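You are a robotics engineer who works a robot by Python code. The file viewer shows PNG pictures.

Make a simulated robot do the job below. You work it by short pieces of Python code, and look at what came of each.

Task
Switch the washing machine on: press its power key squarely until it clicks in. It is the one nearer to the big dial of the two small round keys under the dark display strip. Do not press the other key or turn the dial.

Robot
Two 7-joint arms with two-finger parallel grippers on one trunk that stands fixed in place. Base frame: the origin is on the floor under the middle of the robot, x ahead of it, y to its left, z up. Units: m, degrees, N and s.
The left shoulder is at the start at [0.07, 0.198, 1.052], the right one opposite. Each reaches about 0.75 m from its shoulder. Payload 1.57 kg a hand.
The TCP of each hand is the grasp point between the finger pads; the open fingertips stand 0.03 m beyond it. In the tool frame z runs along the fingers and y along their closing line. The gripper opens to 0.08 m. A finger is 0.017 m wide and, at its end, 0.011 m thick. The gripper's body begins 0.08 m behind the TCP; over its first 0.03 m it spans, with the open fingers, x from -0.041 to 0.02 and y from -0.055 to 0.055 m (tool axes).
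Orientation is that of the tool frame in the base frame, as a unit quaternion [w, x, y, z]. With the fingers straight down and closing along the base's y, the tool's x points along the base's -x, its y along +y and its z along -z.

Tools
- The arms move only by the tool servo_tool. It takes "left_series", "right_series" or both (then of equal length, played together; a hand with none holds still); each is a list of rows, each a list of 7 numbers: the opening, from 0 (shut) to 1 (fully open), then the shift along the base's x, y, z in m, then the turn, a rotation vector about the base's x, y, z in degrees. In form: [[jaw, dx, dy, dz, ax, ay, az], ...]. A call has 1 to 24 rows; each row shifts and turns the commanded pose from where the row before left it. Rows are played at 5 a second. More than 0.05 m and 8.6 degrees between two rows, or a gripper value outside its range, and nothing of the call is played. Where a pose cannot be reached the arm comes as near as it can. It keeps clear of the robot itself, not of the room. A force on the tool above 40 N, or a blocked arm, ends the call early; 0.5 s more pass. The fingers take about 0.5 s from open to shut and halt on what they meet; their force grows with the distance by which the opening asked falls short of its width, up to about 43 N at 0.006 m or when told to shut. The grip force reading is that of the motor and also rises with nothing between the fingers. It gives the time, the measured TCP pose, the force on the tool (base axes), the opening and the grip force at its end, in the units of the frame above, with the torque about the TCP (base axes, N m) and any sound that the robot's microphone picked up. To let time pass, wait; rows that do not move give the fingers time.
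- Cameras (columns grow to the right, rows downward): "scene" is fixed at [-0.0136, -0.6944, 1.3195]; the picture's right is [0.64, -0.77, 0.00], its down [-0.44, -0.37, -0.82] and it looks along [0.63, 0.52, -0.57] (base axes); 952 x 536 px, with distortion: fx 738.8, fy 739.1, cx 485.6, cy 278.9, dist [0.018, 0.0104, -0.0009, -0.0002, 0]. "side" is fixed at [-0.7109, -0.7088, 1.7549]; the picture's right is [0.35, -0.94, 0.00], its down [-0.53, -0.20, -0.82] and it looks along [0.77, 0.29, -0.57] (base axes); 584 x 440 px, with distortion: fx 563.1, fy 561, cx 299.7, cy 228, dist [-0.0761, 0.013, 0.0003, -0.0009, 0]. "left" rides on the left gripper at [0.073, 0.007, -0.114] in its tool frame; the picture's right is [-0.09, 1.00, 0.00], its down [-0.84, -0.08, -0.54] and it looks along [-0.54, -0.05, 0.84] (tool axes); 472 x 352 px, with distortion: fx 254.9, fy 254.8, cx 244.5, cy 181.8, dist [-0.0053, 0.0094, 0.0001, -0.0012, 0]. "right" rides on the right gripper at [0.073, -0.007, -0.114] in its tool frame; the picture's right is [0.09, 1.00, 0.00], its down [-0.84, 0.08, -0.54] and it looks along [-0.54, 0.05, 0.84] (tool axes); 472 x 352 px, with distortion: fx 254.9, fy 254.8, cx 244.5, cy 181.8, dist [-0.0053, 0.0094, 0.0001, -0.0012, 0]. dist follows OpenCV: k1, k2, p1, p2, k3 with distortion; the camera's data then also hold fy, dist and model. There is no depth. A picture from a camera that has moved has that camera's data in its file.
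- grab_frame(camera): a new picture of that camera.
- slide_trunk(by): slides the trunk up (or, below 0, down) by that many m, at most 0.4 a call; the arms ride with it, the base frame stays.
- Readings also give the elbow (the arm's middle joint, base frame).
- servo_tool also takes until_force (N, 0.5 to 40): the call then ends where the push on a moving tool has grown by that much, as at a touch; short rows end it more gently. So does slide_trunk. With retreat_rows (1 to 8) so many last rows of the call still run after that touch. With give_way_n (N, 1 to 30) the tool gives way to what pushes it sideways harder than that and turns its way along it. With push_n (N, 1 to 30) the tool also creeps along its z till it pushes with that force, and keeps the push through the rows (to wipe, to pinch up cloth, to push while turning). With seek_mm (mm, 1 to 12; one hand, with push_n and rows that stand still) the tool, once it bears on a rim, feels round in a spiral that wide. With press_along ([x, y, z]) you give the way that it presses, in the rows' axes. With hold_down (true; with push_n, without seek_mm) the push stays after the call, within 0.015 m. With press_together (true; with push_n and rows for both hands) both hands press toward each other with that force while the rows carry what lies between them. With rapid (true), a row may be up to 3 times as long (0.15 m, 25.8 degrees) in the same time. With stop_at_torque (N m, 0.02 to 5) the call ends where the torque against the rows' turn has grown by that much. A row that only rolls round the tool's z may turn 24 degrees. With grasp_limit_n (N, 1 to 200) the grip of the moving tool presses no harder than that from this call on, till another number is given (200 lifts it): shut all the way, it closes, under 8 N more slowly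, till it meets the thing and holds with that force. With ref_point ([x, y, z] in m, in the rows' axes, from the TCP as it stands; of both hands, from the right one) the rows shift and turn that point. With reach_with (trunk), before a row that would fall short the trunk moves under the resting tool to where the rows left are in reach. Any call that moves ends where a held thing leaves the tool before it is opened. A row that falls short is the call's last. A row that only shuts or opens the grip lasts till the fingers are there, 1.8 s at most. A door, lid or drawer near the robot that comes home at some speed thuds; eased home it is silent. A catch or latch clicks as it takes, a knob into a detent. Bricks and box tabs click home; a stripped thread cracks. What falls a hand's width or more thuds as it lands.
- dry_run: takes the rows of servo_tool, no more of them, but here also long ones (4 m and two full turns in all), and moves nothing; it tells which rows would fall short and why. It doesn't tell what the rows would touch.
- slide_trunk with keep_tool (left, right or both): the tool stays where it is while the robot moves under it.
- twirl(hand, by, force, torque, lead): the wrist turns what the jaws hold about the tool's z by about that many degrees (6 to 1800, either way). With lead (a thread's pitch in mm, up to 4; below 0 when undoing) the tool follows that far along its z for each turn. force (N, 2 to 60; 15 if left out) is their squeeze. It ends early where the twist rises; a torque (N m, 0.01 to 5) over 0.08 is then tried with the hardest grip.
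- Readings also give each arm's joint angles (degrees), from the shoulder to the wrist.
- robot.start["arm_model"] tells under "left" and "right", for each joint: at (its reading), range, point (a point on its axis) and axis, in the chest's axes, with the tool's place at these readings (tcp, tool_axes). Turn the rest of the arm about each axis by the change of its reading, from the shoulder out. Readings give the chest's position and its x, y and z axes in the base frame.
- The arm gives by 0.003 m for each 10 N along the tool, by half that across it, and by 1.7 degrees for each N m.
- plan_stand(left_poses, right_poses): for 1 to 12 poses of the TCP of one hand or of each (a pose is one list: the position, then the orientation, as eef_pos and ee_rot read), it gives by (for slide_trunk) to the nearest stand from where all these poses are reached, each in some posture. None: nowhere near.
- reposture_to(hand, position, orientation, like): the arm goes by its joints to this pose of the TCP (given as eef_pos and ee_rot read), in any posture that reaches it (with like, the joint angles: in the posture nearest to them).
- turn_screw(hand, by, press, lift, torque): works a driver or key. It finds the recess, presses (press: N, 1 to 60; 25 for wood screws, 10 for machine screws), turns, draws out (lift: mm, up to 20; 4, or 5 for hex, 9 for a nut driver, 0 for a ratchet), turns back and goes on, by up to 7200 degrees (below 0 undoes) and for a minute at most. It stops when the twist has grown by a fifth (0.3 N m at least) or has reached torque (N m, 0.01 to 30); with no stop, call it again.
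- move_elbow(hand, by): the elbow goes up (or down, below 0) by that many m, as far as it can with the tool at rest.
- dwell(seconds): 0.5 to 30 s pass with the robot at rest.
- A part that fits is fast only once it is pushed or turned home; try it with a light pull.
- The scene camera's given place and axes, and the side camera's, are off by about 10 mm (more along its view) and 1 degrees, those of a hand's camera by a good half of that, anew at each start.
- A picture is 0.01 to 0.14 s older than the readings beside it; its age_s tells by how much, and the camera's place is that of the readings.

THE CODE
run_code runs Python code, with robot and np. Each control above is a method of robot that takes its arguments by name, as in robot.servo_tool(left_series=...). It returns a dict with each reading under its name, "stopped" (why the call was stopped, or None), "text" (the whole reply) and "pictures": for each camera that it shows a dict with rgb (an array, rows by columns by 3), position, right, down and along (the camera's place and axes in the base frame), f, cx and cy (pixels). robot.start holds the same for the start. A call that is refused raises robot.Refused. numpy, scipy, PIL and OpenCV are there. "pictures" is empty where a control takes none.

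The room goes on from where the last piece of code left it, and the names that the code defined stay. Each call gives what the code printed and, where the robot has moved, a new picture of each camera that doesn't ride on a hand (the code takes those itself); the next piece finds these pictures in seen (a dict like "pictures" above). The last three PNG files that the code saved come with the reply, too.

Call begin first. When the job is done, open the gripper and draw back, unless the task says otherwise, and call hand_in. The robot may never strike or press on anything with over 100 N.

Request:
begin()

```text
The code runs in /workdir/runs/start0.
time: 0.0
left_eef_pos: [0.3888, -0.0412, 0.9722]
left_ee_rot: [-0.001, 0.0, 1.0, 0.001]
left_force: [-0.5, -0.2, 0.3]
left_wrist_torque: [0.0, 0.03, -0.01]
left_width: 0.0802
left_grip_force: 0.1
left_joint angles: [89.0, 11.3, -64.0, 104.4, 95.8, -115.2, 94.2]
left_elbow: [0.322, 0.2241, 1.0603]
right_eef_pos: [0.3511, -0.4119, 0.9609]
right_ee_rot: [-0.001, -0.001, 1.0, 0.001]
right_force: [0.1, 0.5, -0.6]
right_wrist_torque: [0.01, 0.04, 0.0]
right_width: 0.0802
right_grip_force: 0.0
right_joint angles: [-34.2, 85.0, 61.1, 118.6, 99.5, -115.4, 26.8]
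right_elbow: [0.0816, -0.4502, 1.0481]
trunk travel left (down, up): [-0.625, 0.315]
chest position: [0.0023, -0.0017, 1.0518]
chest axes: [[1.0, 0.0, -0.0022], [0.0, 1.0, 0.0015], [0.0022, -0.0015, 1.0]]
at 0 s; pictures: scene, side
```

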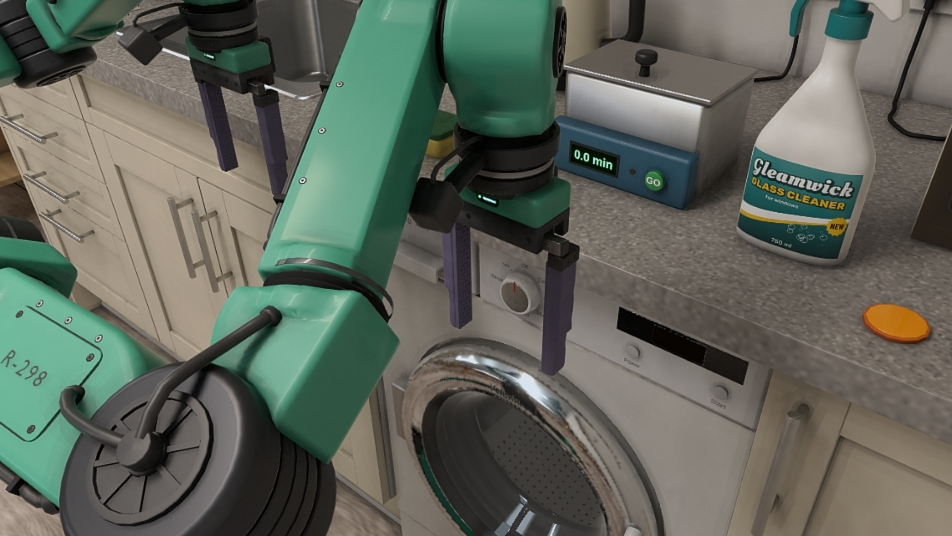

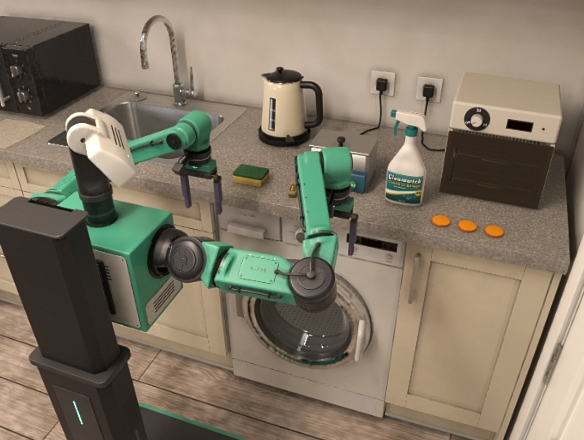

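```python
from PIL import Image
import cv2, json
print(robot.start.keys())
P0=robot.start['pictures']
for k,v in P0.items():
    print(k,{a:b for a,b in v.items() if a!='rgb'})
r=robot.grab_frame(camera='right')
print(r['text'])
R0=r['pictures']['right']
print({a:b for a,b in R0.items() if a!='rgb'})
Image.fromarray(R0['rgb']).resize((944,704),Image.LANCZOS).save('r0.png')
Image.fromarray(P0['scene']['rgb'][240:440,470:790]).resize((1280,800),Image.LANCZOS).save('s0.png')
Image.fromarray(P0['side']['rgb'][200:300,290:430]).resize((1120,800),Image.LANCZOS).save('d0.png')
print(robot.start['arm_model'])
```

```text
dict_keys(['stopped', 'text', 'time', 'left_eef_pos', 'left_ee_rot', 'left_force', 'left_wrist_torque', 'left_width', 'left_grip_force', 'left_joint angles', 'left_elbow', 'right_eef_pos', 'right_ee_rot', 'right_force', 'right_wrist_torque', 'right_width', 'right_grip_force', 'right_joint angles', 'right_elbow', 'trunk travel left (down, up)', 'chest position', 'chest axes', 'pictures', 'arm_model'])
scene {'position': array([-0.0136, -0.6944,  1.3195]), 'right': array([ 0.6383, -0.7698,  0.    ]), 'down': array([-0.4426, -0.367 , -0.8182]), 'along': array([ 0.6298,  0.5223, -0.575 ]), 'f': 738.8, 'cx': 485.6, 'cy': 278.9, 'fy': 739.1, 'dist': array([ 0.018 ,  0.0104, -0.0009, -0.0002,  0.    ]), 'model': 'radial', 'age_s': 0.14}
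right {'position': array([ 0.2772, -0.4196,  1.0751]), 'right': array([-0.0949,  0.9955, -0.0011]), 'down': array([0.8372, 0.0804, 0.541 ]), 'along': array([ 0.5386,  0.0505, -0.8411]), 'f': 254.9, 'cx': 244.5, 'cy': 181.8, 'fy': 254.8, 'dist': array([-0.0053,  0.0094,  0.0001, -0.0012,  0.    ]), 'model': 'radial', 'age_s': 0.113}
left {'position': array([ 0.3156, -0.0351,  1.086 ]), 'right': array([9.170e-02, 9.958e-01, 7.000e-04]), 'down': array([ 0.8376, -0.0775,  0.5408]), 'along': array([ 0.5386, -0.049 , -0.8412]), 'f': 254.9, 'cx': 244.5, 'cy': 181.8, 'fy': 254.8, 'dist': array([-0.0053,  0.0094,  0.0001, -0.0012,  0.    ]), 'model': 'radial', 'age_s': 0.121}
side {'position': array([-0.7109, -0.7088,  1.7549]), 'right': array([ 0.3469, -0.9379,  0.    ]), 'down': array([-0.5334, -0.1973, -0.8226]), 'along': array([ 0.7715,  0.2853, -0.5687]), 'f': 563.1, 'cx': 299.7, 'cy': 228.0, 'fy': 561.0, 'dist': array([-0.0761,  0.013 ,  0.0003, -0.0009,  0.    ]), 'model': 'radial', 'age_s': 0.112}
taken
{'position': array([ 0.2772, -0.4196,  1.0751]), 'right': array([-0.0949,  0.9955, -0.0011]), 'down': array([0.8372, 0.0804, 0.541 ]), 'along': array([ 0.5386,  0.0505, -0.8411]), 'f': 254.9, 'cx': 244.5, 'cy': 181.8, 'fy': 254.8, 'dist': array([-0.0053,  0.0094,  0.0001, -0.0012,  0.    ]), 'model': 'radial', 'age_s': 0.113}
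{'left': {'at': [89.05, 11.33, -63.99, 104.41, 95.83, -115.21, 94.19], 'range': [[-66.0, 170.0], [-23.0, 147.0], [-147.0, 147.0], [2.0, 144.0], [-164.0, 164.0], [-115.0, 115.0], [-172.0, 172.0]], 'point': [[0.0677, 0.1351, 0.0003], [0.0677, 0.1999, 0.0002], [0.1412, 0.2146, -0.0009], [0.3178, 0.2245, 0.0087], [0.3393, 0.1414, 0.0503], [0.3836, -0.0376, 0.1333], [0.3837, -0.0377, 0.0783]], 'axis': [[0.0, -1.0, 0.0015], [0.0144, 0.0015, 0.9999], [-0.9804, -0.1964, 0.0144], [0.0732, -0.4314, -0.8992], [0.067, 0.9017, -0.4271], [-0.9974, 0.0726, -0.0031], [-0.003, 0.0016, 1.0]], 'slides': [False, False, False, False, False, False, False], 'tcp': [0.3842, -0.0379, -0.0767], 'tool_axes': [[-1.0, -0.0004, -0.003], [-0.0004, 1.0, -0.0016], [0.003, -0.0016, -1.0]]}, 'right': {'at': [-34.21, 84.97, 61.07, 118.58, 99.49, -115.39, 26.76], 'range': [[-66.0, 170.0], [-23.0, 147.0], [-147.0, 147.0], [2.0, 144.0], [-164.0, 164.0], [-115.0, 115.0], [-172.0, 172.0]], 'point': [[0.0677, -0.132, 0.0006], [0.0677, -0.1968, 0.0007], [0.064, -0.2715, -0.0046], [0.0802, -0.4478, -0.0045], [0.1642, -0.4358, 0.039], [0.3461, -0.4075, 0.1227], [0.3463, -0.4077, 0.0677]], 'axis': [[0.0, -1.0, 0.0015], [-0.8282, 0.0008, 0.5605], [-0.0491, -0.9963, -0.0711], [-0.4547, -0.0411, 0.8897], [0.8044, 0.4098, 0.4301], [0.452, -0.892, 0.0045], [0.0033, -0.0034, -1.0]], 'slides': [False, False, False, False, False, False, False], 'tcp': [0.3468, -0.4082, -0.0873], 'tool_axes': [[-1.0, -0.0019, -0.0033], [-0.0019, 1.0, -0.0034], [0.0033, -0.0034, -1.0]]}}
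at 0 s; pictures: r0.png, s0.png, d0.png
```

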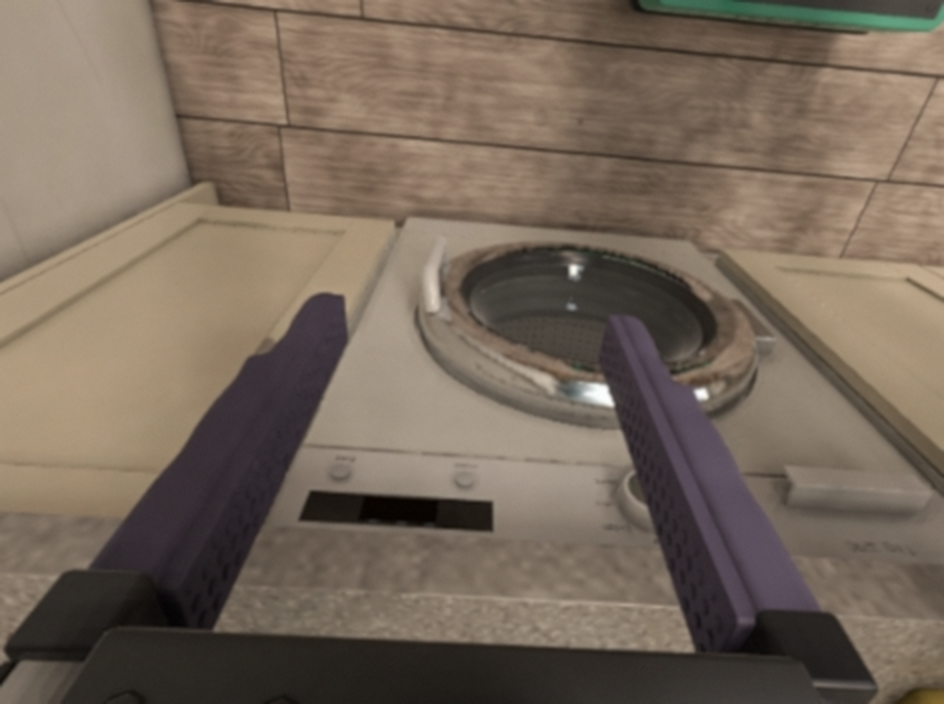

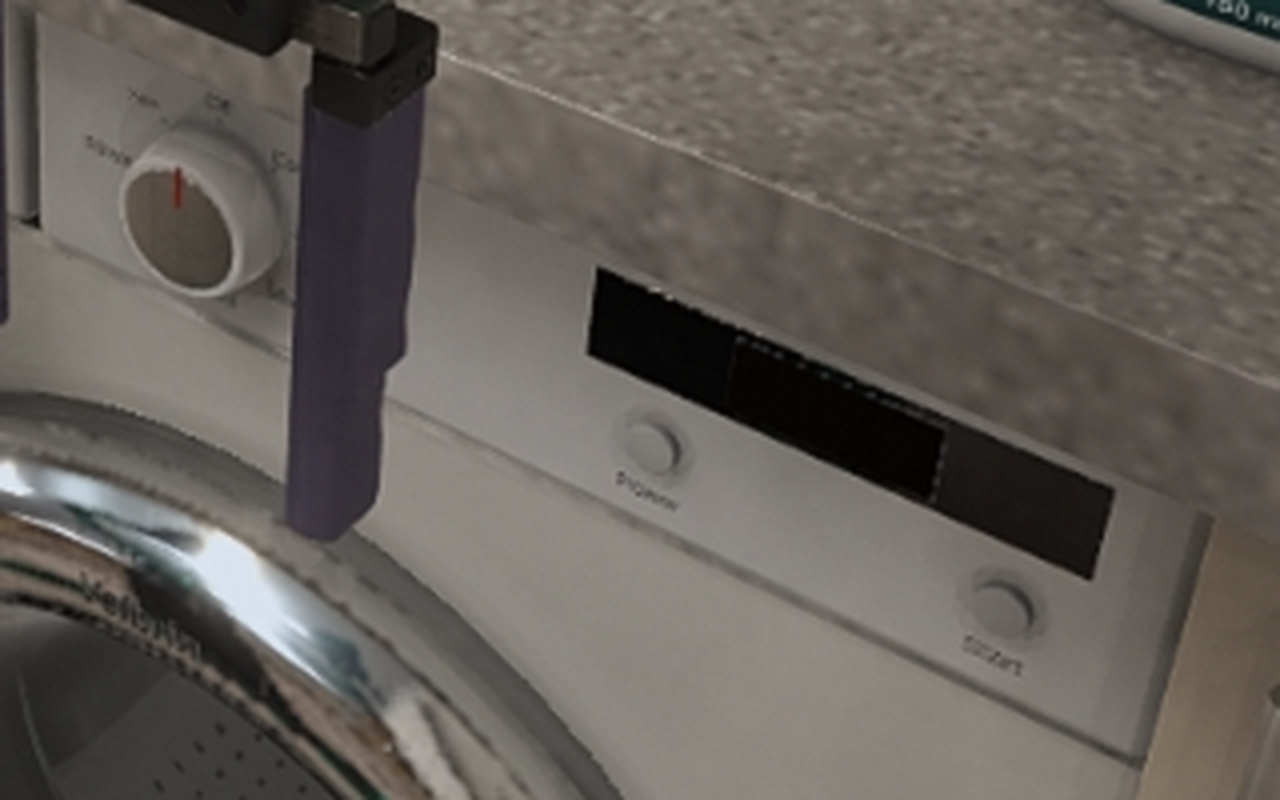

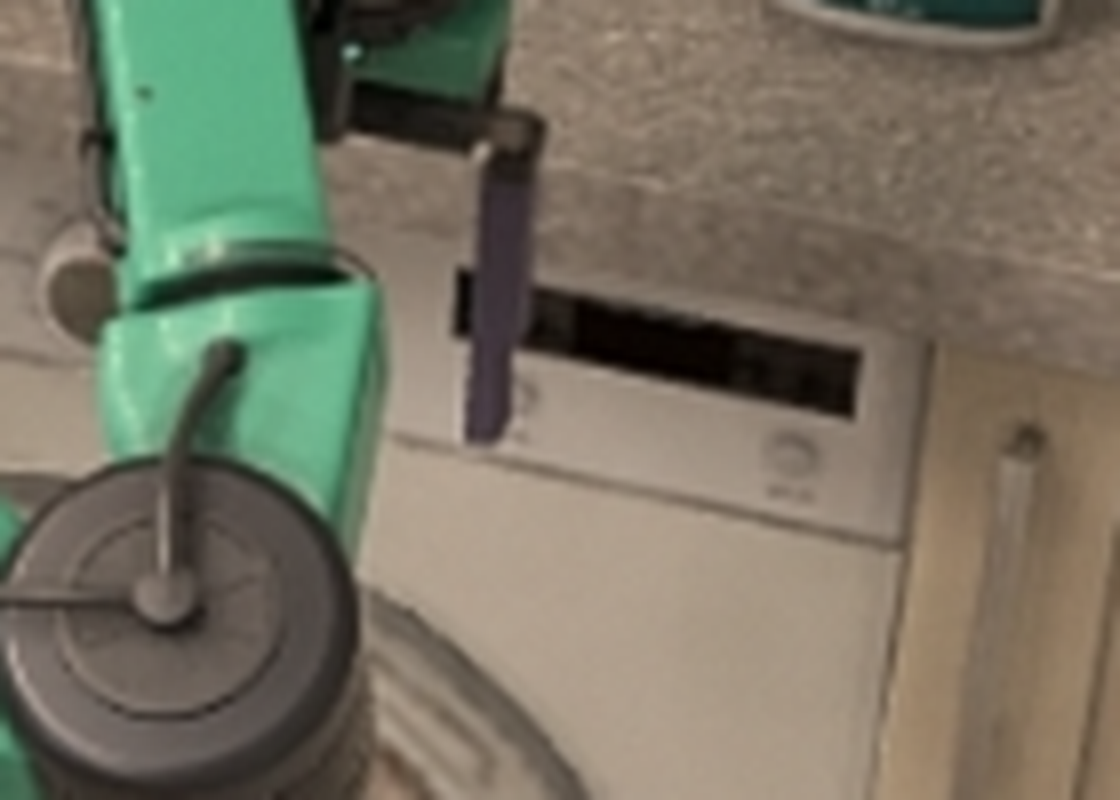

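```python
from scipy.spatial.transform import Rotation as Rot
def Kof(c): return np.array([[c['f'],0,c['cx']],[0,c.get('fy',c['f']),c['cy']],[0,0,1.]])
def ray(c,uv):
    p=cv2.undistortPoints(np.array([[uv]],float),Kof(c),np.array(c['dist'],float))[0,0]
    d=p[0]*np.array(c['right'])+p[1]*np.array(c['down'])+np.array(c['along'])
    return np.array(c['position']),d/np.linalg.norm(d)
def tri(obs):
    A=np.zeros((3,3));b=np.zeros(3);rs=[ray(c,uv) for c,uv in obs]
    for o,d in rs:
        M=np.eye(3)-np.outer(d,d);A+=M;b+=M@o
    X=np.linalg.solve(A,b)
    return X,[np.linalg.norm(np.cross(X-o,d)) for o,d in rs]
def proj(c,X):
    Rm=np.array([c['right'],c['down'],c['along']]);x=Rm@(np.array(X)-c['position'])
    return cv2.projectPoints(x[None],np.zeros(3),np.zeros(3),Kof(c),np.array(c['dist'],float))[0][0,0]
S=P0['scene'];D=P0['side']
s=lambda u,v:(470+(u+.5)/4-.5,240+(v+.5)/4-.5)
h=lambda u,v:((u+.5)/2-.5,(v+.5)/2-.5)
d=lambda u,v:(290+(u+.5)/8-.5,200+(v+.5)/8-.5)
pts={'power':[(S,s(648,449)),(R0,h(464,479))],
'start':[(S,s(1000,611)),(R0,h(341,470)),(D,d(790,458))],
'dTL':[(S,s(598,266)),(R0,h(493,531)),(D,d(456,268))],
'dBL':[(S,s(587,354)),(R0,h(493,501)),(D,d(453,335))],
'dTR':[(S,s(1115,489)),(R0,h(299,520)),(D,d(862,350))],
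'dBR':[(S,s(1092,580)),(R0,h(311,490)),(D,d(855,419))]}
for k,o in pts.items():
    X,e=tri(o);print(k,X.round(4),np.round(e,4))
```

```text
power [ 0.5913 -0.4113  0.7645] [0.0015 0.0015]
start [ 0.5905 -0.5113  0.7637] [0.0067 0.0036 0.0099]
dTL [ 0.597  -0.3807  0.8112] [0.0035 0.006  0.0094]
dBL [ 0.5988 -0.3804  0.7789] [0.0032 0.0061 0.0091]
dTR [ 0.5935 -0.531   0.8155] [0.0067 0.0026 0.009 ]
dBR [ 0.5949 -0.5313  0.7837] [0.0064 0.003  0.009 ]
at 0 s; pictures: none, as the robot has not moved
```

```python
def q2R(q): return Rot.from_quat([q[1],q[2],q[3],q[0]])
def R2q(R): x=R.as_quat(); return [float(x[3]),float(x[0]),float(x[1]),float(x[2])]
Rt=Rot.from_matrix(np.array([[0,0,-1],[0,1,0],[1,0,0.]]).T)
print(Rt.as_matrix(),R2q(Rt))
qt=R2q(Rt)
print(robot.plan_stand(right_poses=[[0.42,-0.411,0.765]+qt,[0.50,-0.411,0.765]+qt,[0.57,-0.411,0.765]+qt])['text'])
print(robot.dry_run(right_series=[[1,0.08,0,0,0,-90,0],[0,0,0,-0.196,0,0,0],[0,0.14,0,0,0,0,0]])['text'])
print(robot.dry_run(right_series=[[1,0.08,0,0,0,-90,0],[0,0.14,0,0,0,0,0]])['text'])
```

```text
[[ 0.  0.  1.]
 [ 0.  1.  0.]
 [-1.  0.  0.]] [0.7071067811865475, 0.0, 0.7071067811865475, 0.0]
by: -0.1
every row is in reach
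every row is in reach
at 0 s; pictures: scene, side
```

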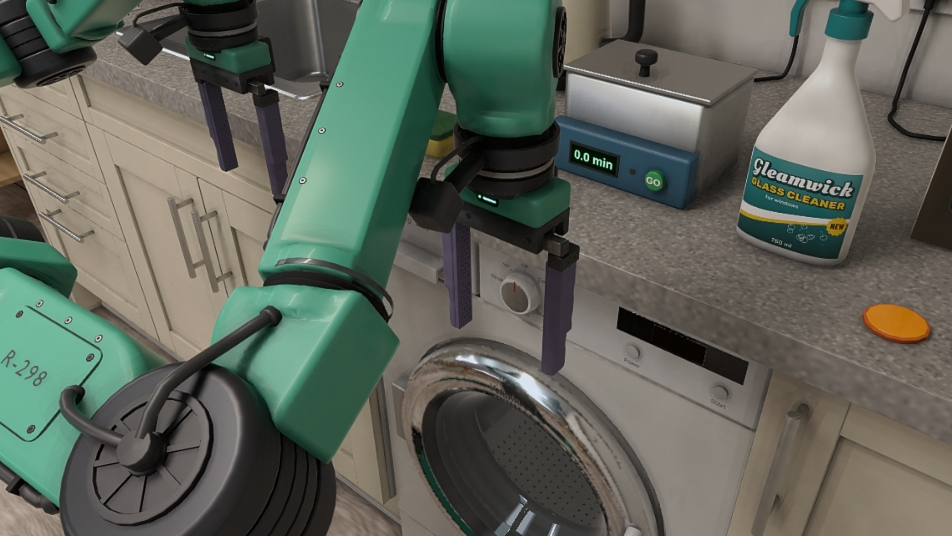

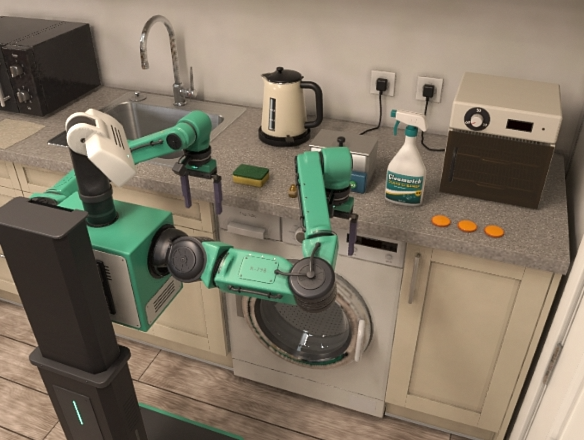

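```python
def show(r):
    for k in ['stopped','time','right_eef_pos','right_ee_rot','right_force','right_wrist_torque','right_width','right_joint angles','right_elbow','left_eef_pos']:
        print(k,r.get(k))
    for l in r['text'].splitlines():
        if not l.startswith(('left_','right_','chest','time','trunk')): print('>>',l)
r=robot.servo_tool(right_series=[[1,0.08/12,0,0,0,-7.5,0]]*12)
show(r)
if not r['stopped']:
    r=robot.slide_trunk(by=-0.12); show(r)
R1=robot.grab_frame(camera='right')['pictures']['right']
Image.fromarray(R1['rgb']).resize((944,704),Image.LANCZOS).save('r1.png')
```

```text
stopped None
time 3.7
right_eef_pos [0.4299, -0.4107, 0.9617]
right_ee_rot [0.705, 0.001, 0.709, -0.002]
right_force [0.7, -0.2, -1.1]
right_wrist_torque [0.02, 0.0, -0.04]
right_width 0.0802
right_joint angles [14.8, -13.8, 54.2, 141.9, 49.4, -79.3, -43.4]
right_elbow [0.1508, -0.1628, 0.8144]
left_eef_pos [0.3892, -0.0413, 0.9725]
>> right joints allow a turn about the tool's z of: [0.0, -300.0]
stopped None
time 5.7
right_eef_pos [0.4301, -0.4095, 0.8424]
right_ee_rot [0.705, 0.001, 0.709, -0.004]
right_force [-0.3, 1.1, 0.3]
right_wrist_torque [-0.01, -0.01, 0.04]
right_width 0.0802
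right_joint angles [15.7, -14.0, 54.5, 141.8, 49.0, -80.0, -43.7]
right_elbow [0.1531, -0.1585, 0.6968]
left_eef_pos [0.3879, -0.0398, 0.8533]
at 6 s; pictures: scene, side, r1.png
```

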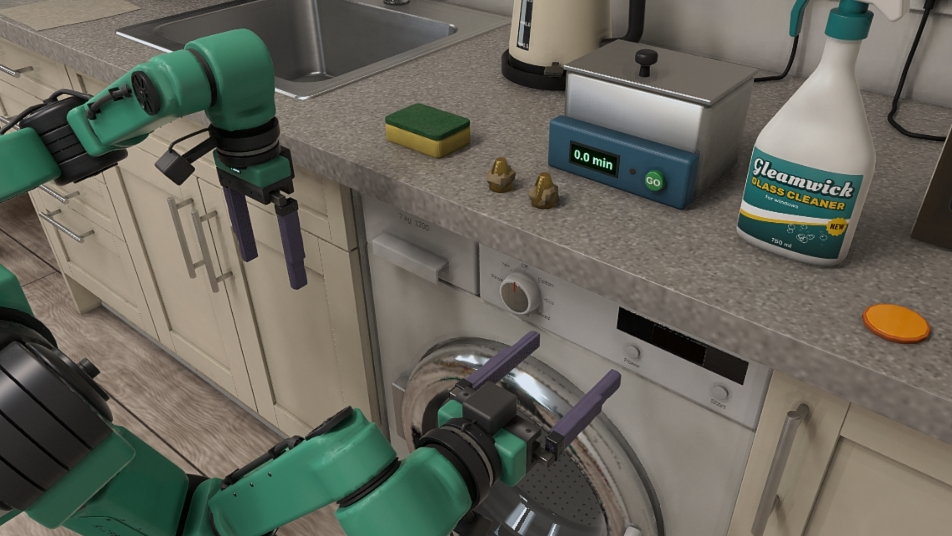

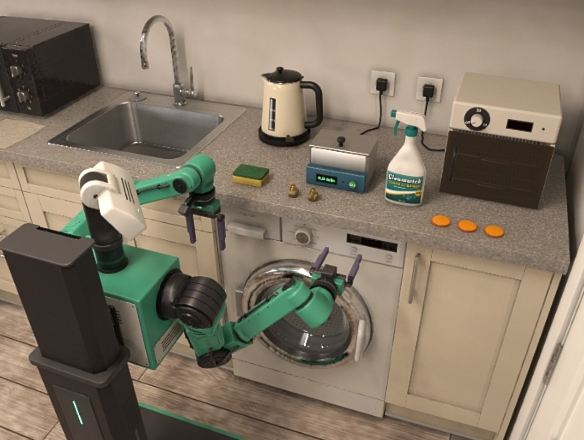

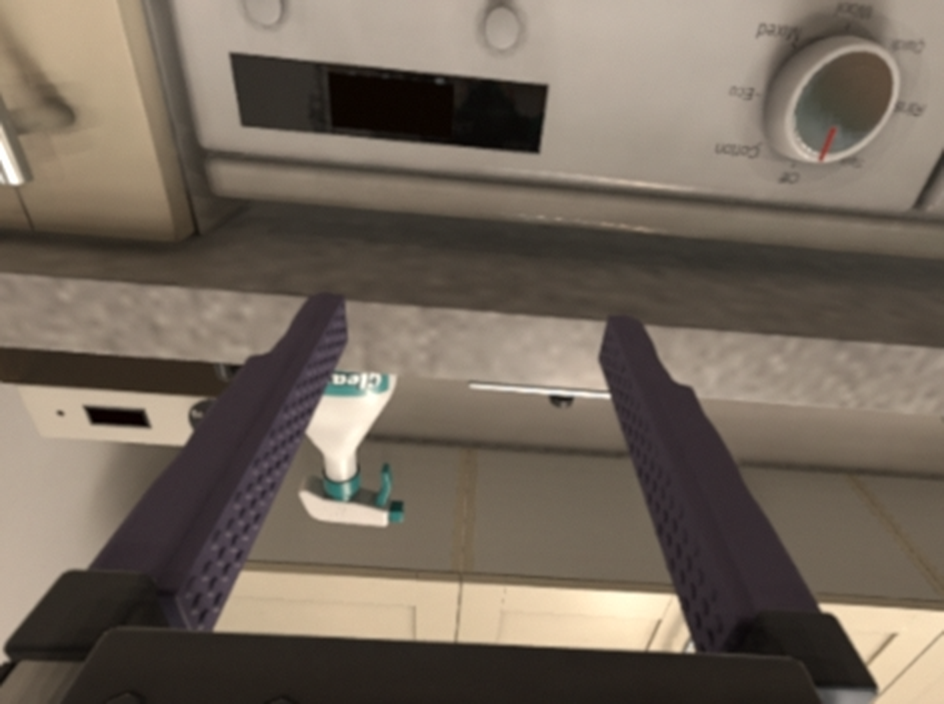

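```python
def goto(p,R=None,jaw=0,step=0.02,**kw):
    global r
    dp=np.array(p)-np.array(r['right_eef_pos'])
    dr=np.zeros(3) if R is None else np.degrees((R*q2R(r['right_ee_rot']).inv()).as_rotvec())
    n=int(max(1,np.ceil(np.linalg.norm(dp)/step),np.ceil(np.linalg.norm(dr)/6)))
    r=robot.servo_tool(right_series=[[jaw]+list(map(float,dp/n))+list(map(float,dr/n))]*n,**kw)
    show(r);return r
def grab(name,k=3):
    c=robot.grab_frame(camera='right')['pictures']['right']
    Image.fromarray(c['rgb']).resize((472*k,352*k),Image.BICUBIC).save(name);return c
goto([0.48,-0.411,0.765],Rt,jaw=1)
R2=grab('r2.png')
```

```text
stopped None
time 7.2
right_eef_pos [0.4816, -0.4117, 0.765]
right_ee_rot [0.708, -0.002, 0.706, 0.001]
right_force [-0.8, -0.5, 0.8]
right_wrist_torque [0.05, 0.01, 0.0]
right_width 0.0802
right_joint angles [6.1, -10.8, 47.6, 126.1, 56.3, -60.6, -53.4]
right_elbow [0.115, -0.1733, 0.6846]
left_eef_pos [0.3882, -0.0389, 0.8527]
>> right joints allow a turn about the tool's z of: [20.0, -270.0]
at 7 s; pictures: scene, side, r2.png
```

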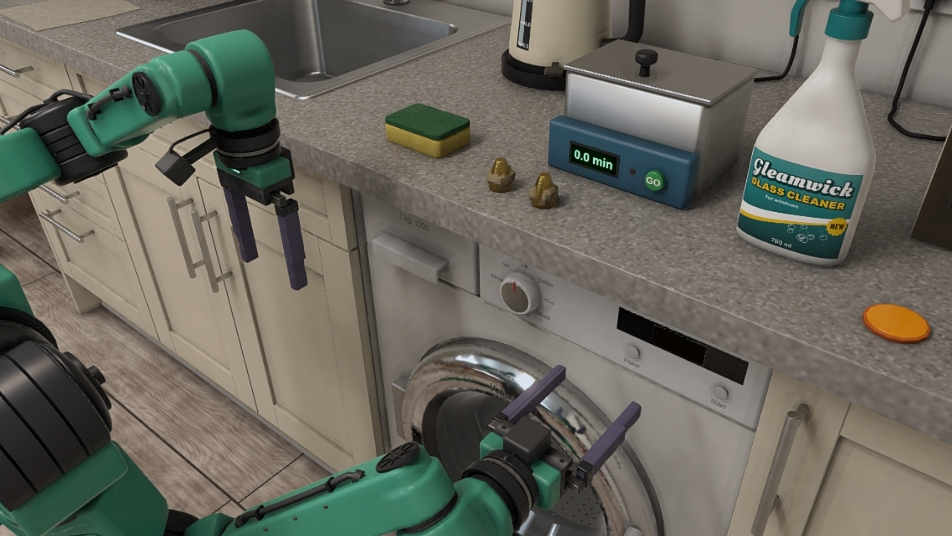

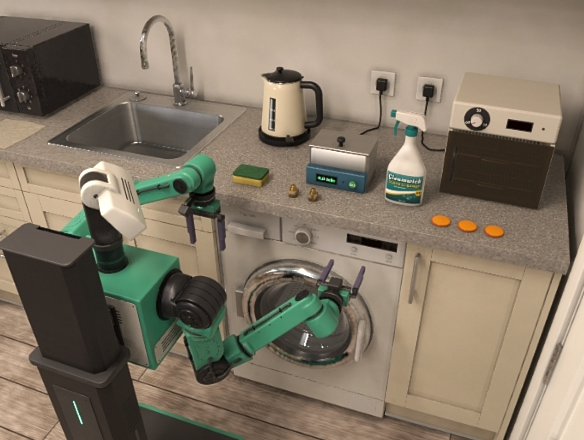

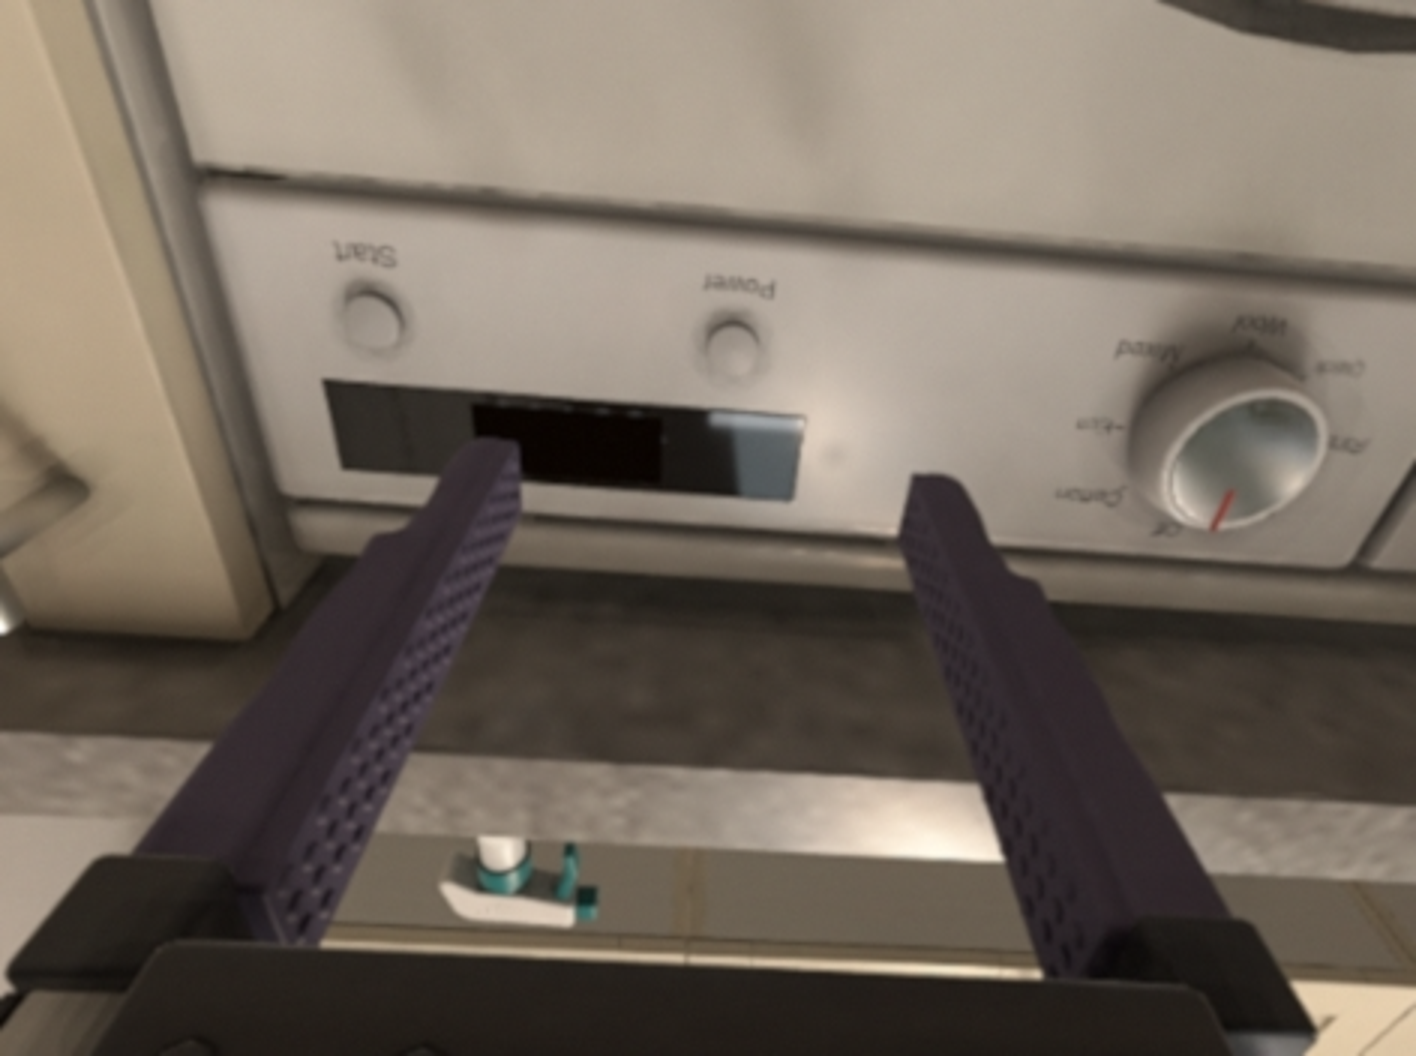

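```python
r=robot.servo_tool(right_series=[[0,0,0,0,0,0,0]]*3);show(r)
goto([0.49,-0.47,0.785],Rt); R3=grab('r3.png'); r3=r
goto([0.49,-0.36,0.785],Rt); R4=grab('r4.png'); r4=r
goto([0.52,-0.411,0.765],Rt); R5=grab('r5.png'); r5=r
```

```text
stopped None
time 8.9
right_eef_pos [0.4805, -0.4113, 0.7637]
right_ee_rot [0.709, 0.001, 0.705, 0.003]
right_force [-0.2, 0.2, 0.1]
right_wrist_torque [0.01, 0.01, 0.01]
right_width 0.0
right_joint angles [6.0, -11.1, 47.7, 126.2, 56.6, -60.5, -53.4]
right_elbow [0.115, -0.1724, 0.6837]
left_eef_pos [0.3881, -0.0389, 0.8527]
>> right joints allow a turn about the tool's z of: [20.0, -270.0]
stopped None
time 10.1
right_eef_pos [0.4902, -0.4701, 0.786]
right_ee_rot [0.706, -0.003, 0.708, 0.004]
right_force [-0.3, -0.7, 0.3]
right_wrist_torque [0.01, 0.01, -0.01]
right_width 0.0
right_joint angles [11.3, 2.2, 51.2, 116.4, 60.2, -63.1, -50.1]
right_elbow [0.1336, -0.2283, 0.69]
left_eef_pos [0.3881, -0.0393, 0.8526]
>> right joints allow a turn about the tool's z of: [330.0, -270.0]
stopped None
time 11.8
right_eef_pos [0.491, -0.3615, 0.784]
right_ee_rot [0.708, 0.003, 0.706, -0.003]
right_force [0.3, -0.2, -0.2]
right_wrist_torque [-0.03, 0.0, 0.01]
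right_width 0.0
right_joint angles [-1.4, -13.3, 33.4, 133.9, 44.6, -51.5, -43.7]
right_elbow [0.0876, -0.1562, 0.6837]
left_eef_pos [0.3881, -0.0387, 0.8526]
>> right joints allow a turn about the tool's z of: [0.0, -290.0]
stopped None
time 13.0
right_eef_pos [0.5193, -0.4116, 0.7656]
right_ee_rot [0.706, -0.001, 0.708, -0.002]
right_force [-0.3, 0.2, 0.0]
right_wrist_torque [-0.02, -0.01, 0.02]
right_width 0.0
right_joint angles [1.7, 0.3, 35.9, 119.9, 53.7, -46.6, -44.4]
right_elbow [0.1, -0.216, 0.6814]
left_eef_pos [0.3882, -0.0392, 0.8526]
>> right joints allow a turn about the tool's z of: [80.0, -270.0]
at 13 s; pictures: scene, side, r3.png, r4.png, r5.png
```

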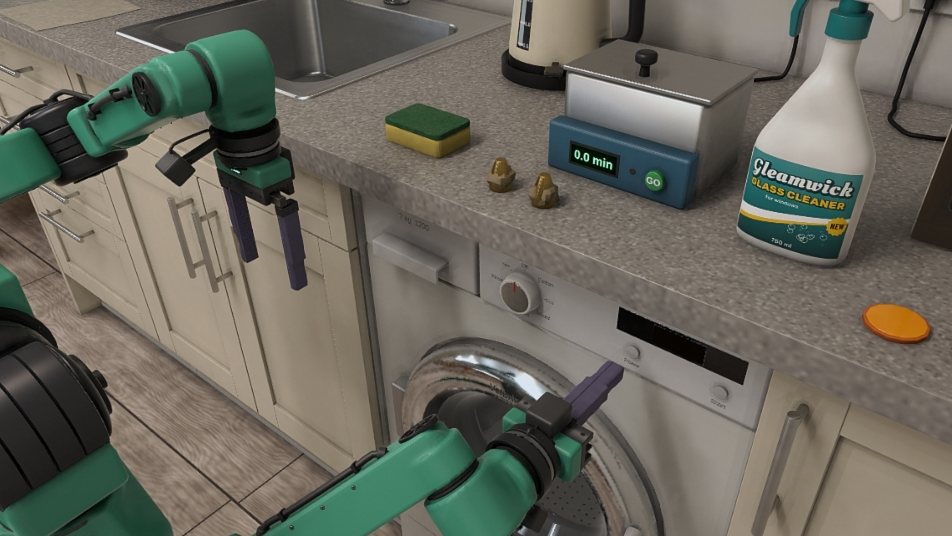

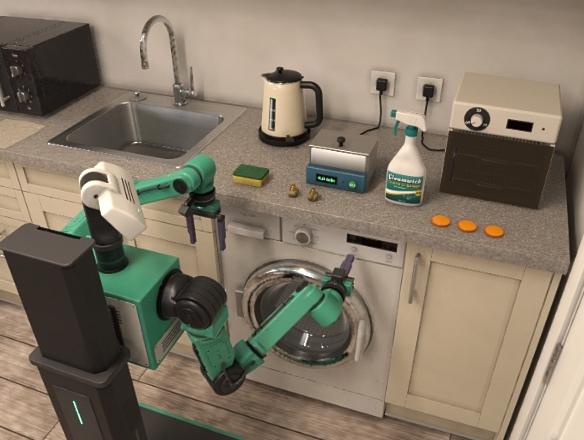

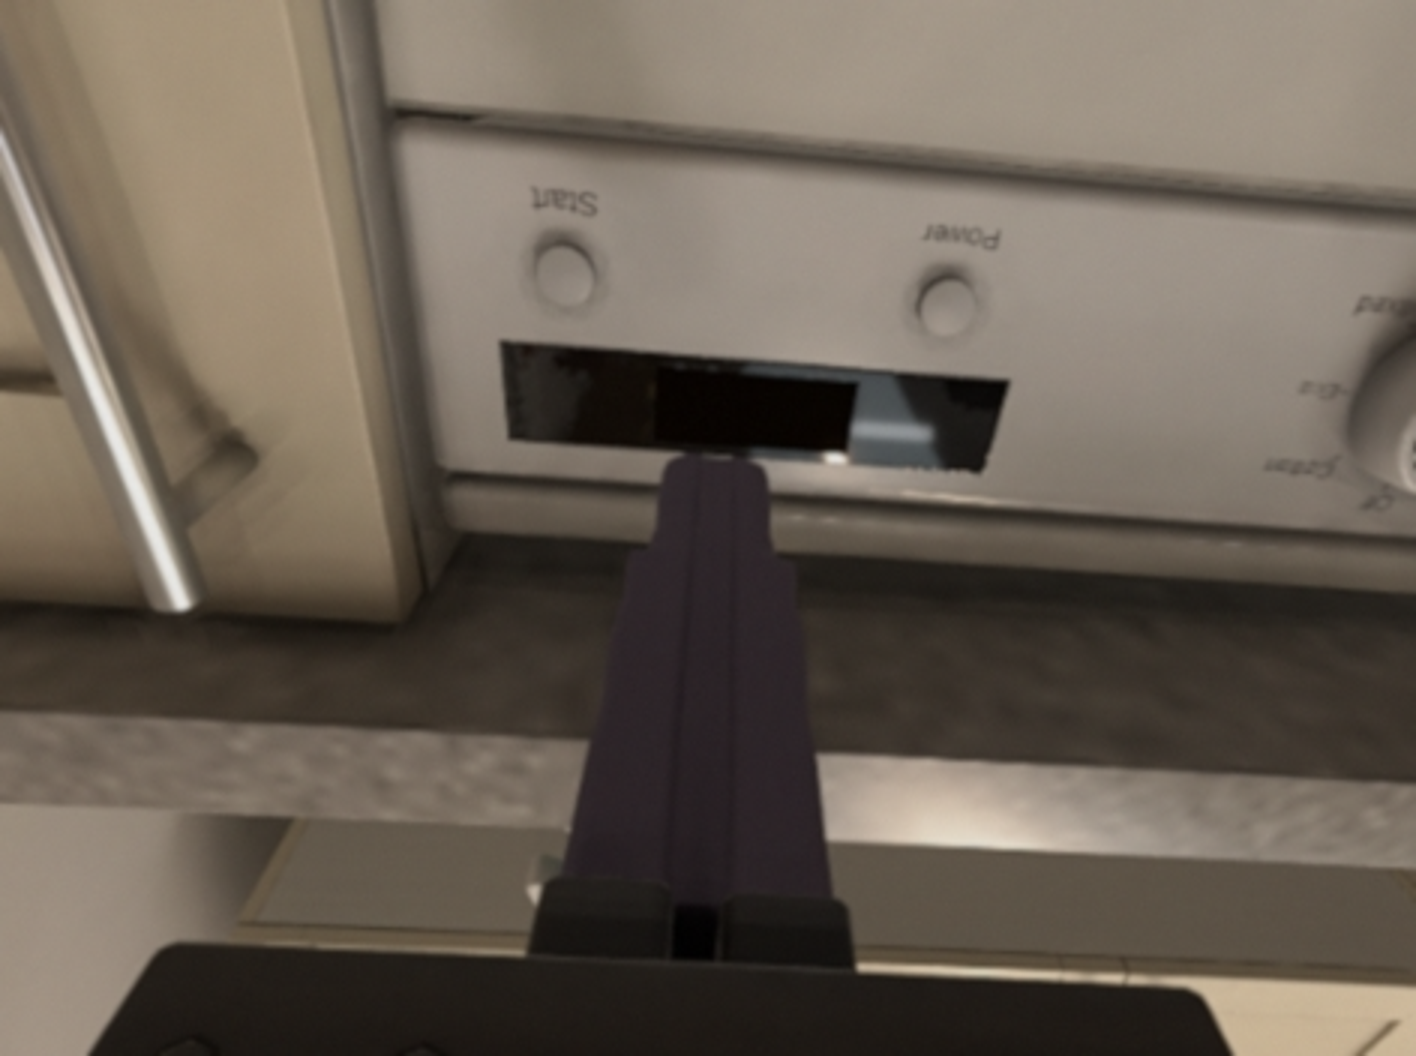

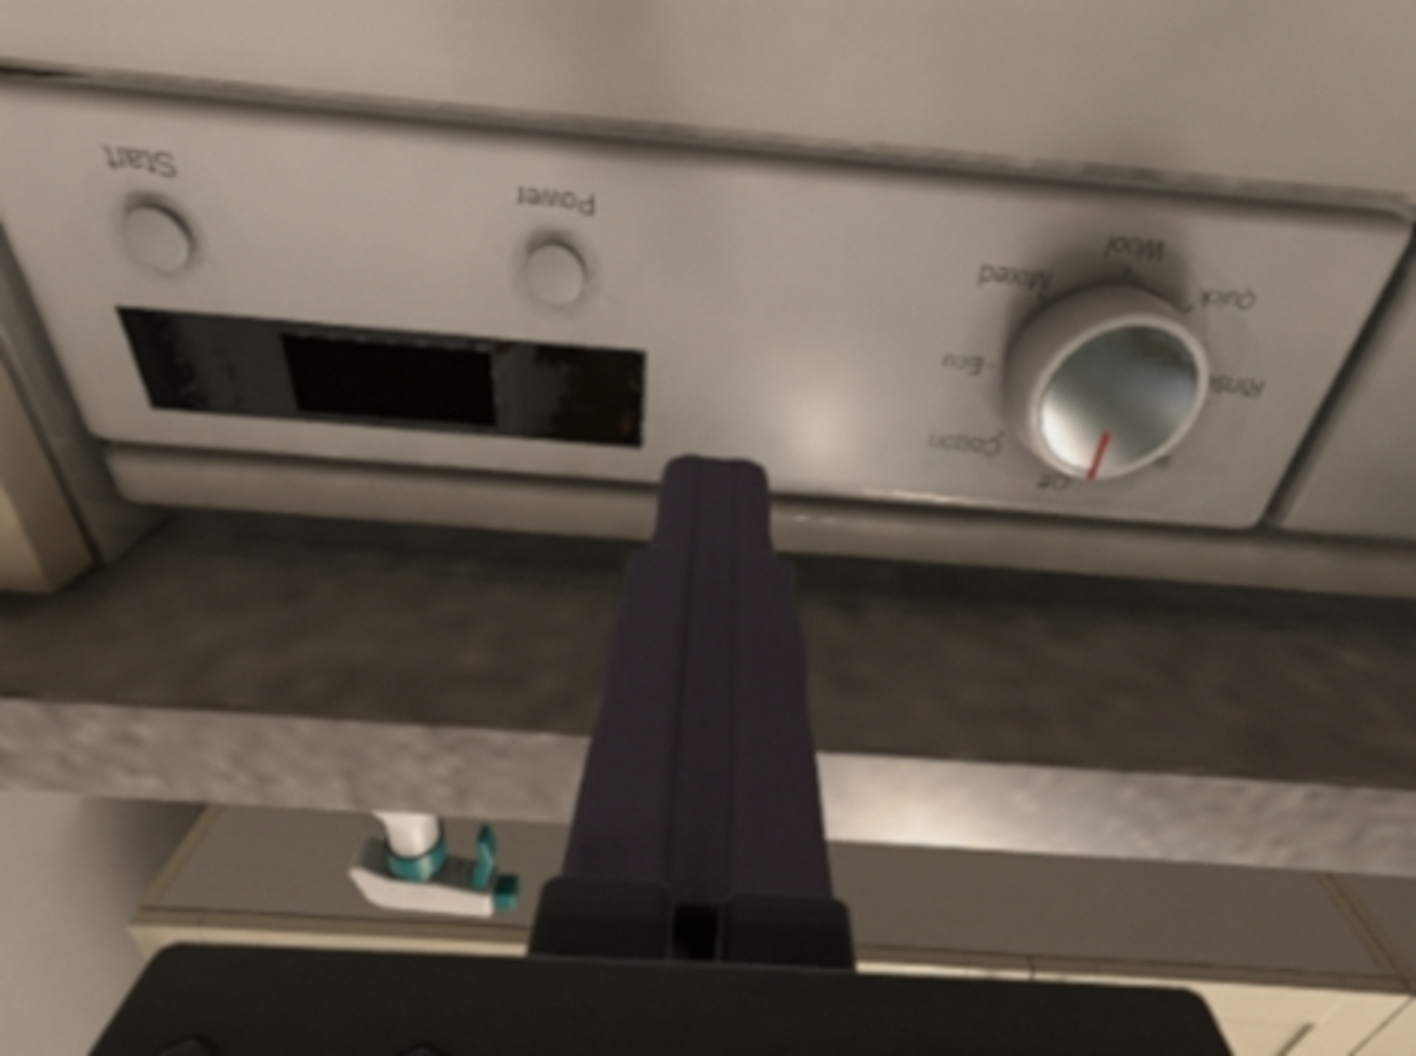

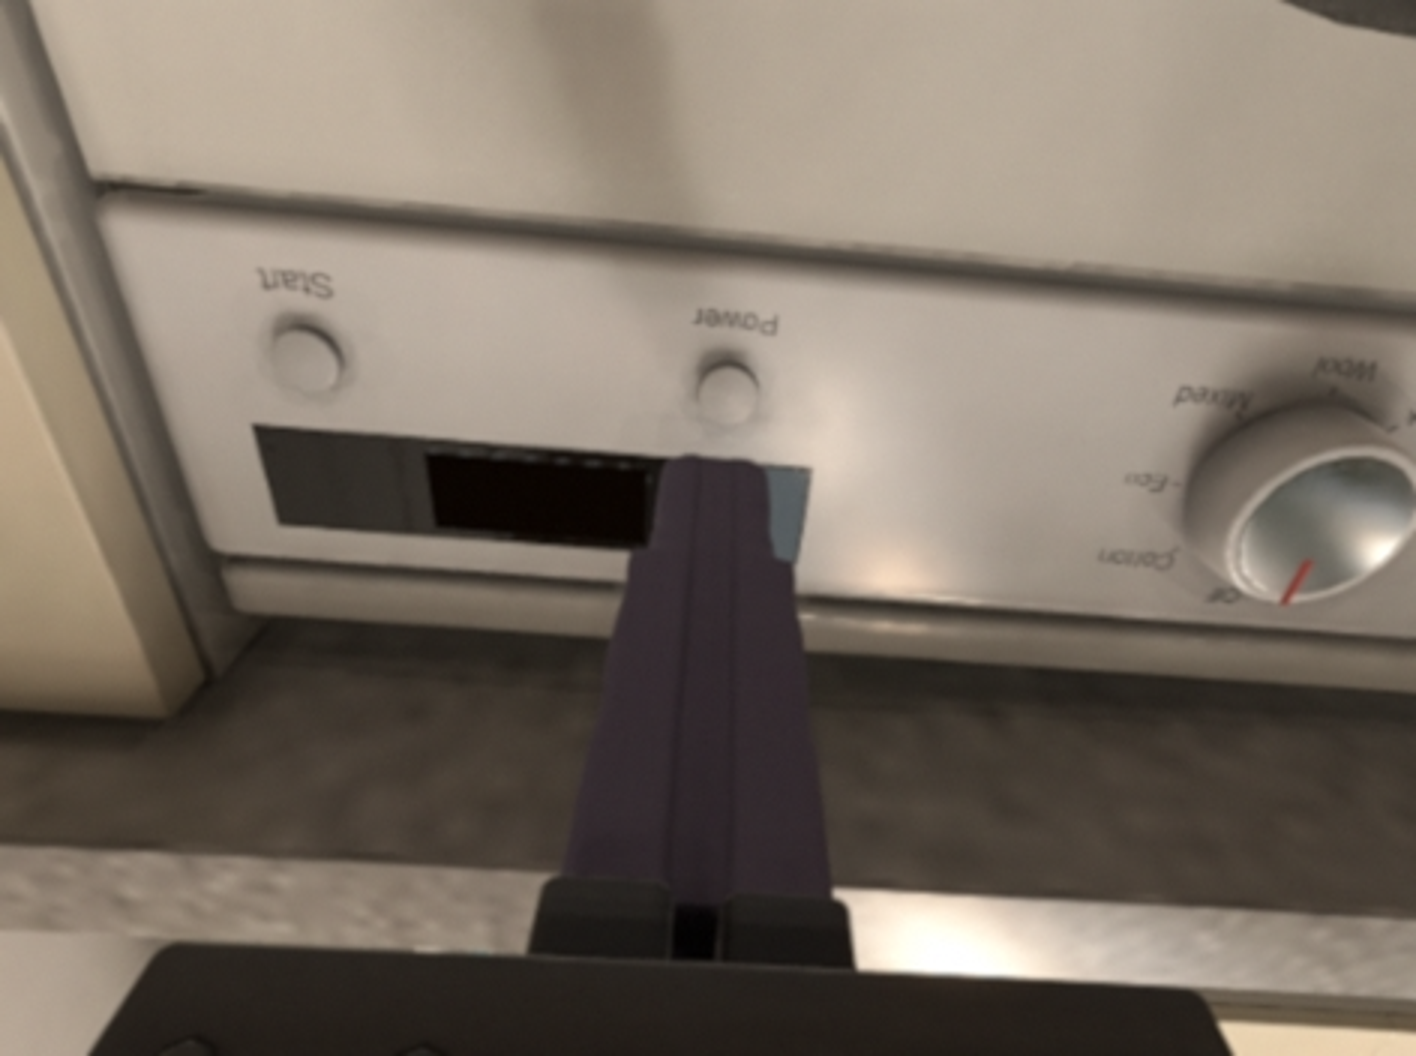

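```python
from scipy.optimize import least_squares
t=lambda u,v:((u+.5)/3-.5,(v+.5)/3-.5)
views={'S':S,'R0':R0,'R1':R1,'R2':R2,'R3':R3,'R4':R4,'R5':R5}
obs={
'power':{'S':s(648,449),'R0':h(464,479),'R1':h(502,28),'R2':t(732,349),'R3':t(947,306),'R4':t(555,273),'R5':t(728,394)},
'start':{'S':s(1000,611),'R0':h(341,470),'R2':t(372,321),'R3':t(565,275),'R4':t(156,238),'R5':t(305,361)},
'dTL':{'S':s(598,266),'R0':h(493,531),'R1':h(540,153),'R2':t(793,502),'R3':t(982,474),'R4':t(642,448)},
'dBL':{'S':s(587,354),'R0':h(493,501),'R1':h(548,85),'R2':t(806,416),'R3':t(1010,379),'R4':t(646,351),'R5':t(812,468)},
'dTR':{'S':s(1115,489),'R0':h(299,520),'R1':h(241,126),'R2':t(342,469),'R3':t(508,438),'R4':t(152,407),'R5':t(279,523)},
'dBR':{'S':s(1092,580),'R0':h(311,490),'R1':h(230,52),'R2':t(323,378),'R3':t(499,340),'R4':t(116,306),'R5':t(252,424)},
'red':{'S':s(179,207),'R1':h(834,128),'R2':t(1231,490),'R4':t(1107,433),'R5':t(1309,561)},
}
names=list(obs)
def adj(c,p):
    Rm=np.array([c['right'],c['down'],c['along']]).T
    R2_=Rm@Rot.from_rotvec(p[3:]).as_matrix()
    o=dict(c);o['position']=c['position']+Rm@p[:3];o['right'],o['down'],o['along']=R2_.T;return o
def toolpt(rr,p): return np.array(rr['right_eef_pos'])+q2R(rr['right_ee_rot']).apply(p)
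print('tip nominal',(proj(R5,toolpt(r5,[0.0085,0,0.03]))+.5)*3-.5)
X0=np.concatenate([tri([(views[k],uv) for k,uv in obs[n].items() if k!='S'])[0] for n in names])
print(dict(zip(names,X0.reshape(-1,3).round(4).tolist())))
def res(x,wt=1):
    ph,ps=x[:6],x[6:12];X=x[12:].reshape(-1,3);out=[]
    V={k:adj(c,ps if k=='S' else ph) for k,c in views.items()}
    for i,n in enumerate(names):
        for k,uv in obs[n].items(): out+=list((proj(V[k],X[i])-uv)/0.5)
    out+=list(ph[:3]/0.004)+list(ph[3:]/0.008)+list(ps[:3]/0.01)+list(ps[3:]/0.015)
    out+=list(wt*(proj(V['R5'],toolpt(r5,[0.0085,0,0.03]))-t(716,457))/1.0)
    out+=list(wt*(proj(V['R5'],toolpt(r5,[0.0085,0.04,0.03]))-t(918,474))/1.5)
    out+=list(wt*(proj(V['R5'],toolpt(r5,[0.0085,-0.04,0.03]))-t(514,440))/1.5)
    return np.array(out)
for wt in (0,1):
    f=least_squares(res,np.r_[np.zeros(12),X0],args=(wt,),x_scale=0.01)
    print(wt,f.cost,f.x[:12].round(4));print(dict(zip(names,f.x[12:].reshape(-1,3).round(4).tolist())))
    print(res(f.x)[-6:].round(2))
```

```text
tip nominal [736.89936373 426.59789149]
{'power': [0.5915, -0.4125, 0.767], 'start': [0.5889, -0.517, 0.7673], 'dTL': [0.5923, -0.3876, 0.8182], 'dBL': [0.5938, -0.3876, 0.7873], 'dTR': [0.5919, -0.536, 0.8187], 'dBR': [0.5924, -0.5363, 0.788], 'red': [0.574, -0.255, 0.7917]}
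0 37.52203466600256 [ 0.0022 -0.0071 -0.0076  0.0094 -0.0092 -0.0025 -0.0012  0.0042  0.0035
 -0.0022  0.0038  0.0114]
{'power': [0.5899, -0.4139, 0.7549], 'start': [0.5891, -0.5205, 0.7559], 'dTL': [0.5932, -0.3889, 0.8069], 'dBL': [0.5933, -0.3888, 0.7755], 'dTR': [0.593, -0.5402, 0.808], 'dBR': [0.5928, -0.5403, 0.7767], 'red': [0.5725, -0.2569, 0.7796]}
[ 5.89  5.24 -0.11  3.1   7.07  3.83]
1 50.259457221125736 [ 0.006  -0.0043 -0.0055  0.0091 -0.0108 -0.002  -0.0029  0.0033  0.005
  0.0013  0.0029  0.0119]
{'power': [0.5899, -0.4101, 0.7582], 'start': [0.5889, -0.5166, 0.759], 'dTL': [0.593, -0.3853, 0.81], 'dBL': [0.5932, -0.3851, 0.7787], 'dTR': [0.5927, -0.5362, 0.8109], 'dBR': [0.5926, -0.5364, 0.7797], 'red': [0.5727, -0.2532, 0.783]}
[ 0.34  0.32 -3.24 -0.13  2.82  0.5 ]
at 13 s; pictures: none, as the robot has not moved
```

```python
goto([0.505,-0.411,0.759],Rt)
print(robot.dry_run(right_series=[[0,0,0,0,-90,0,0]])['text'])
r=robot.servo_tool(right_series=[[0,0,0,0,-7.5,0,0]]*12+[[0]*7]*2);show(r)
R6=grab('r6.png'); r6=r
```

```text
stopped None
time 13.7
right_eef_pos [0.5046, -0.4091, 0.7581]
right_ee_rot [0.709, 0.002, 0.706, 0.0]
right_force [-0.1, 0.0, 0.1]
right_wrist_torque [0.02, -0.02, -0.01]
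right_width 0.0
right_joint angles [-1.4, -1.0, 37.2, 122.0, 56.6, -46.2, -45.9]
right_elbow [0.0851, -0.2123, 0.6797]
left_eef_pos [0.3879, -0.039, 0.8528]
>> right joints allow a turn about the tool's z of: [80.0, -270.0]
every row is in reach
stopped None
time 16.5
right_eef_pos [0.5048, -0.409, 0.7588]
right_ee_rot [-0.5, 0.502, -0.499, 0.499]
right_force [1.1, 1.0, -0.3]
right_wrist_torque [-0.01, 0.03, 0.04]
right_width 0.0
right_joint angles [-17.2, 20.1, 25.6, 121.6, 54.2, -23.6, -115.2]
right_elbow [0.0245, -0.2954, 0.7022]
left_eef_pos [0.388, -0.0391, 0.8527]
>> right joints allow a turn about the tool's z of: [160.0, -180.0]
at 17 s; pictures: scene, side, r6.png
```

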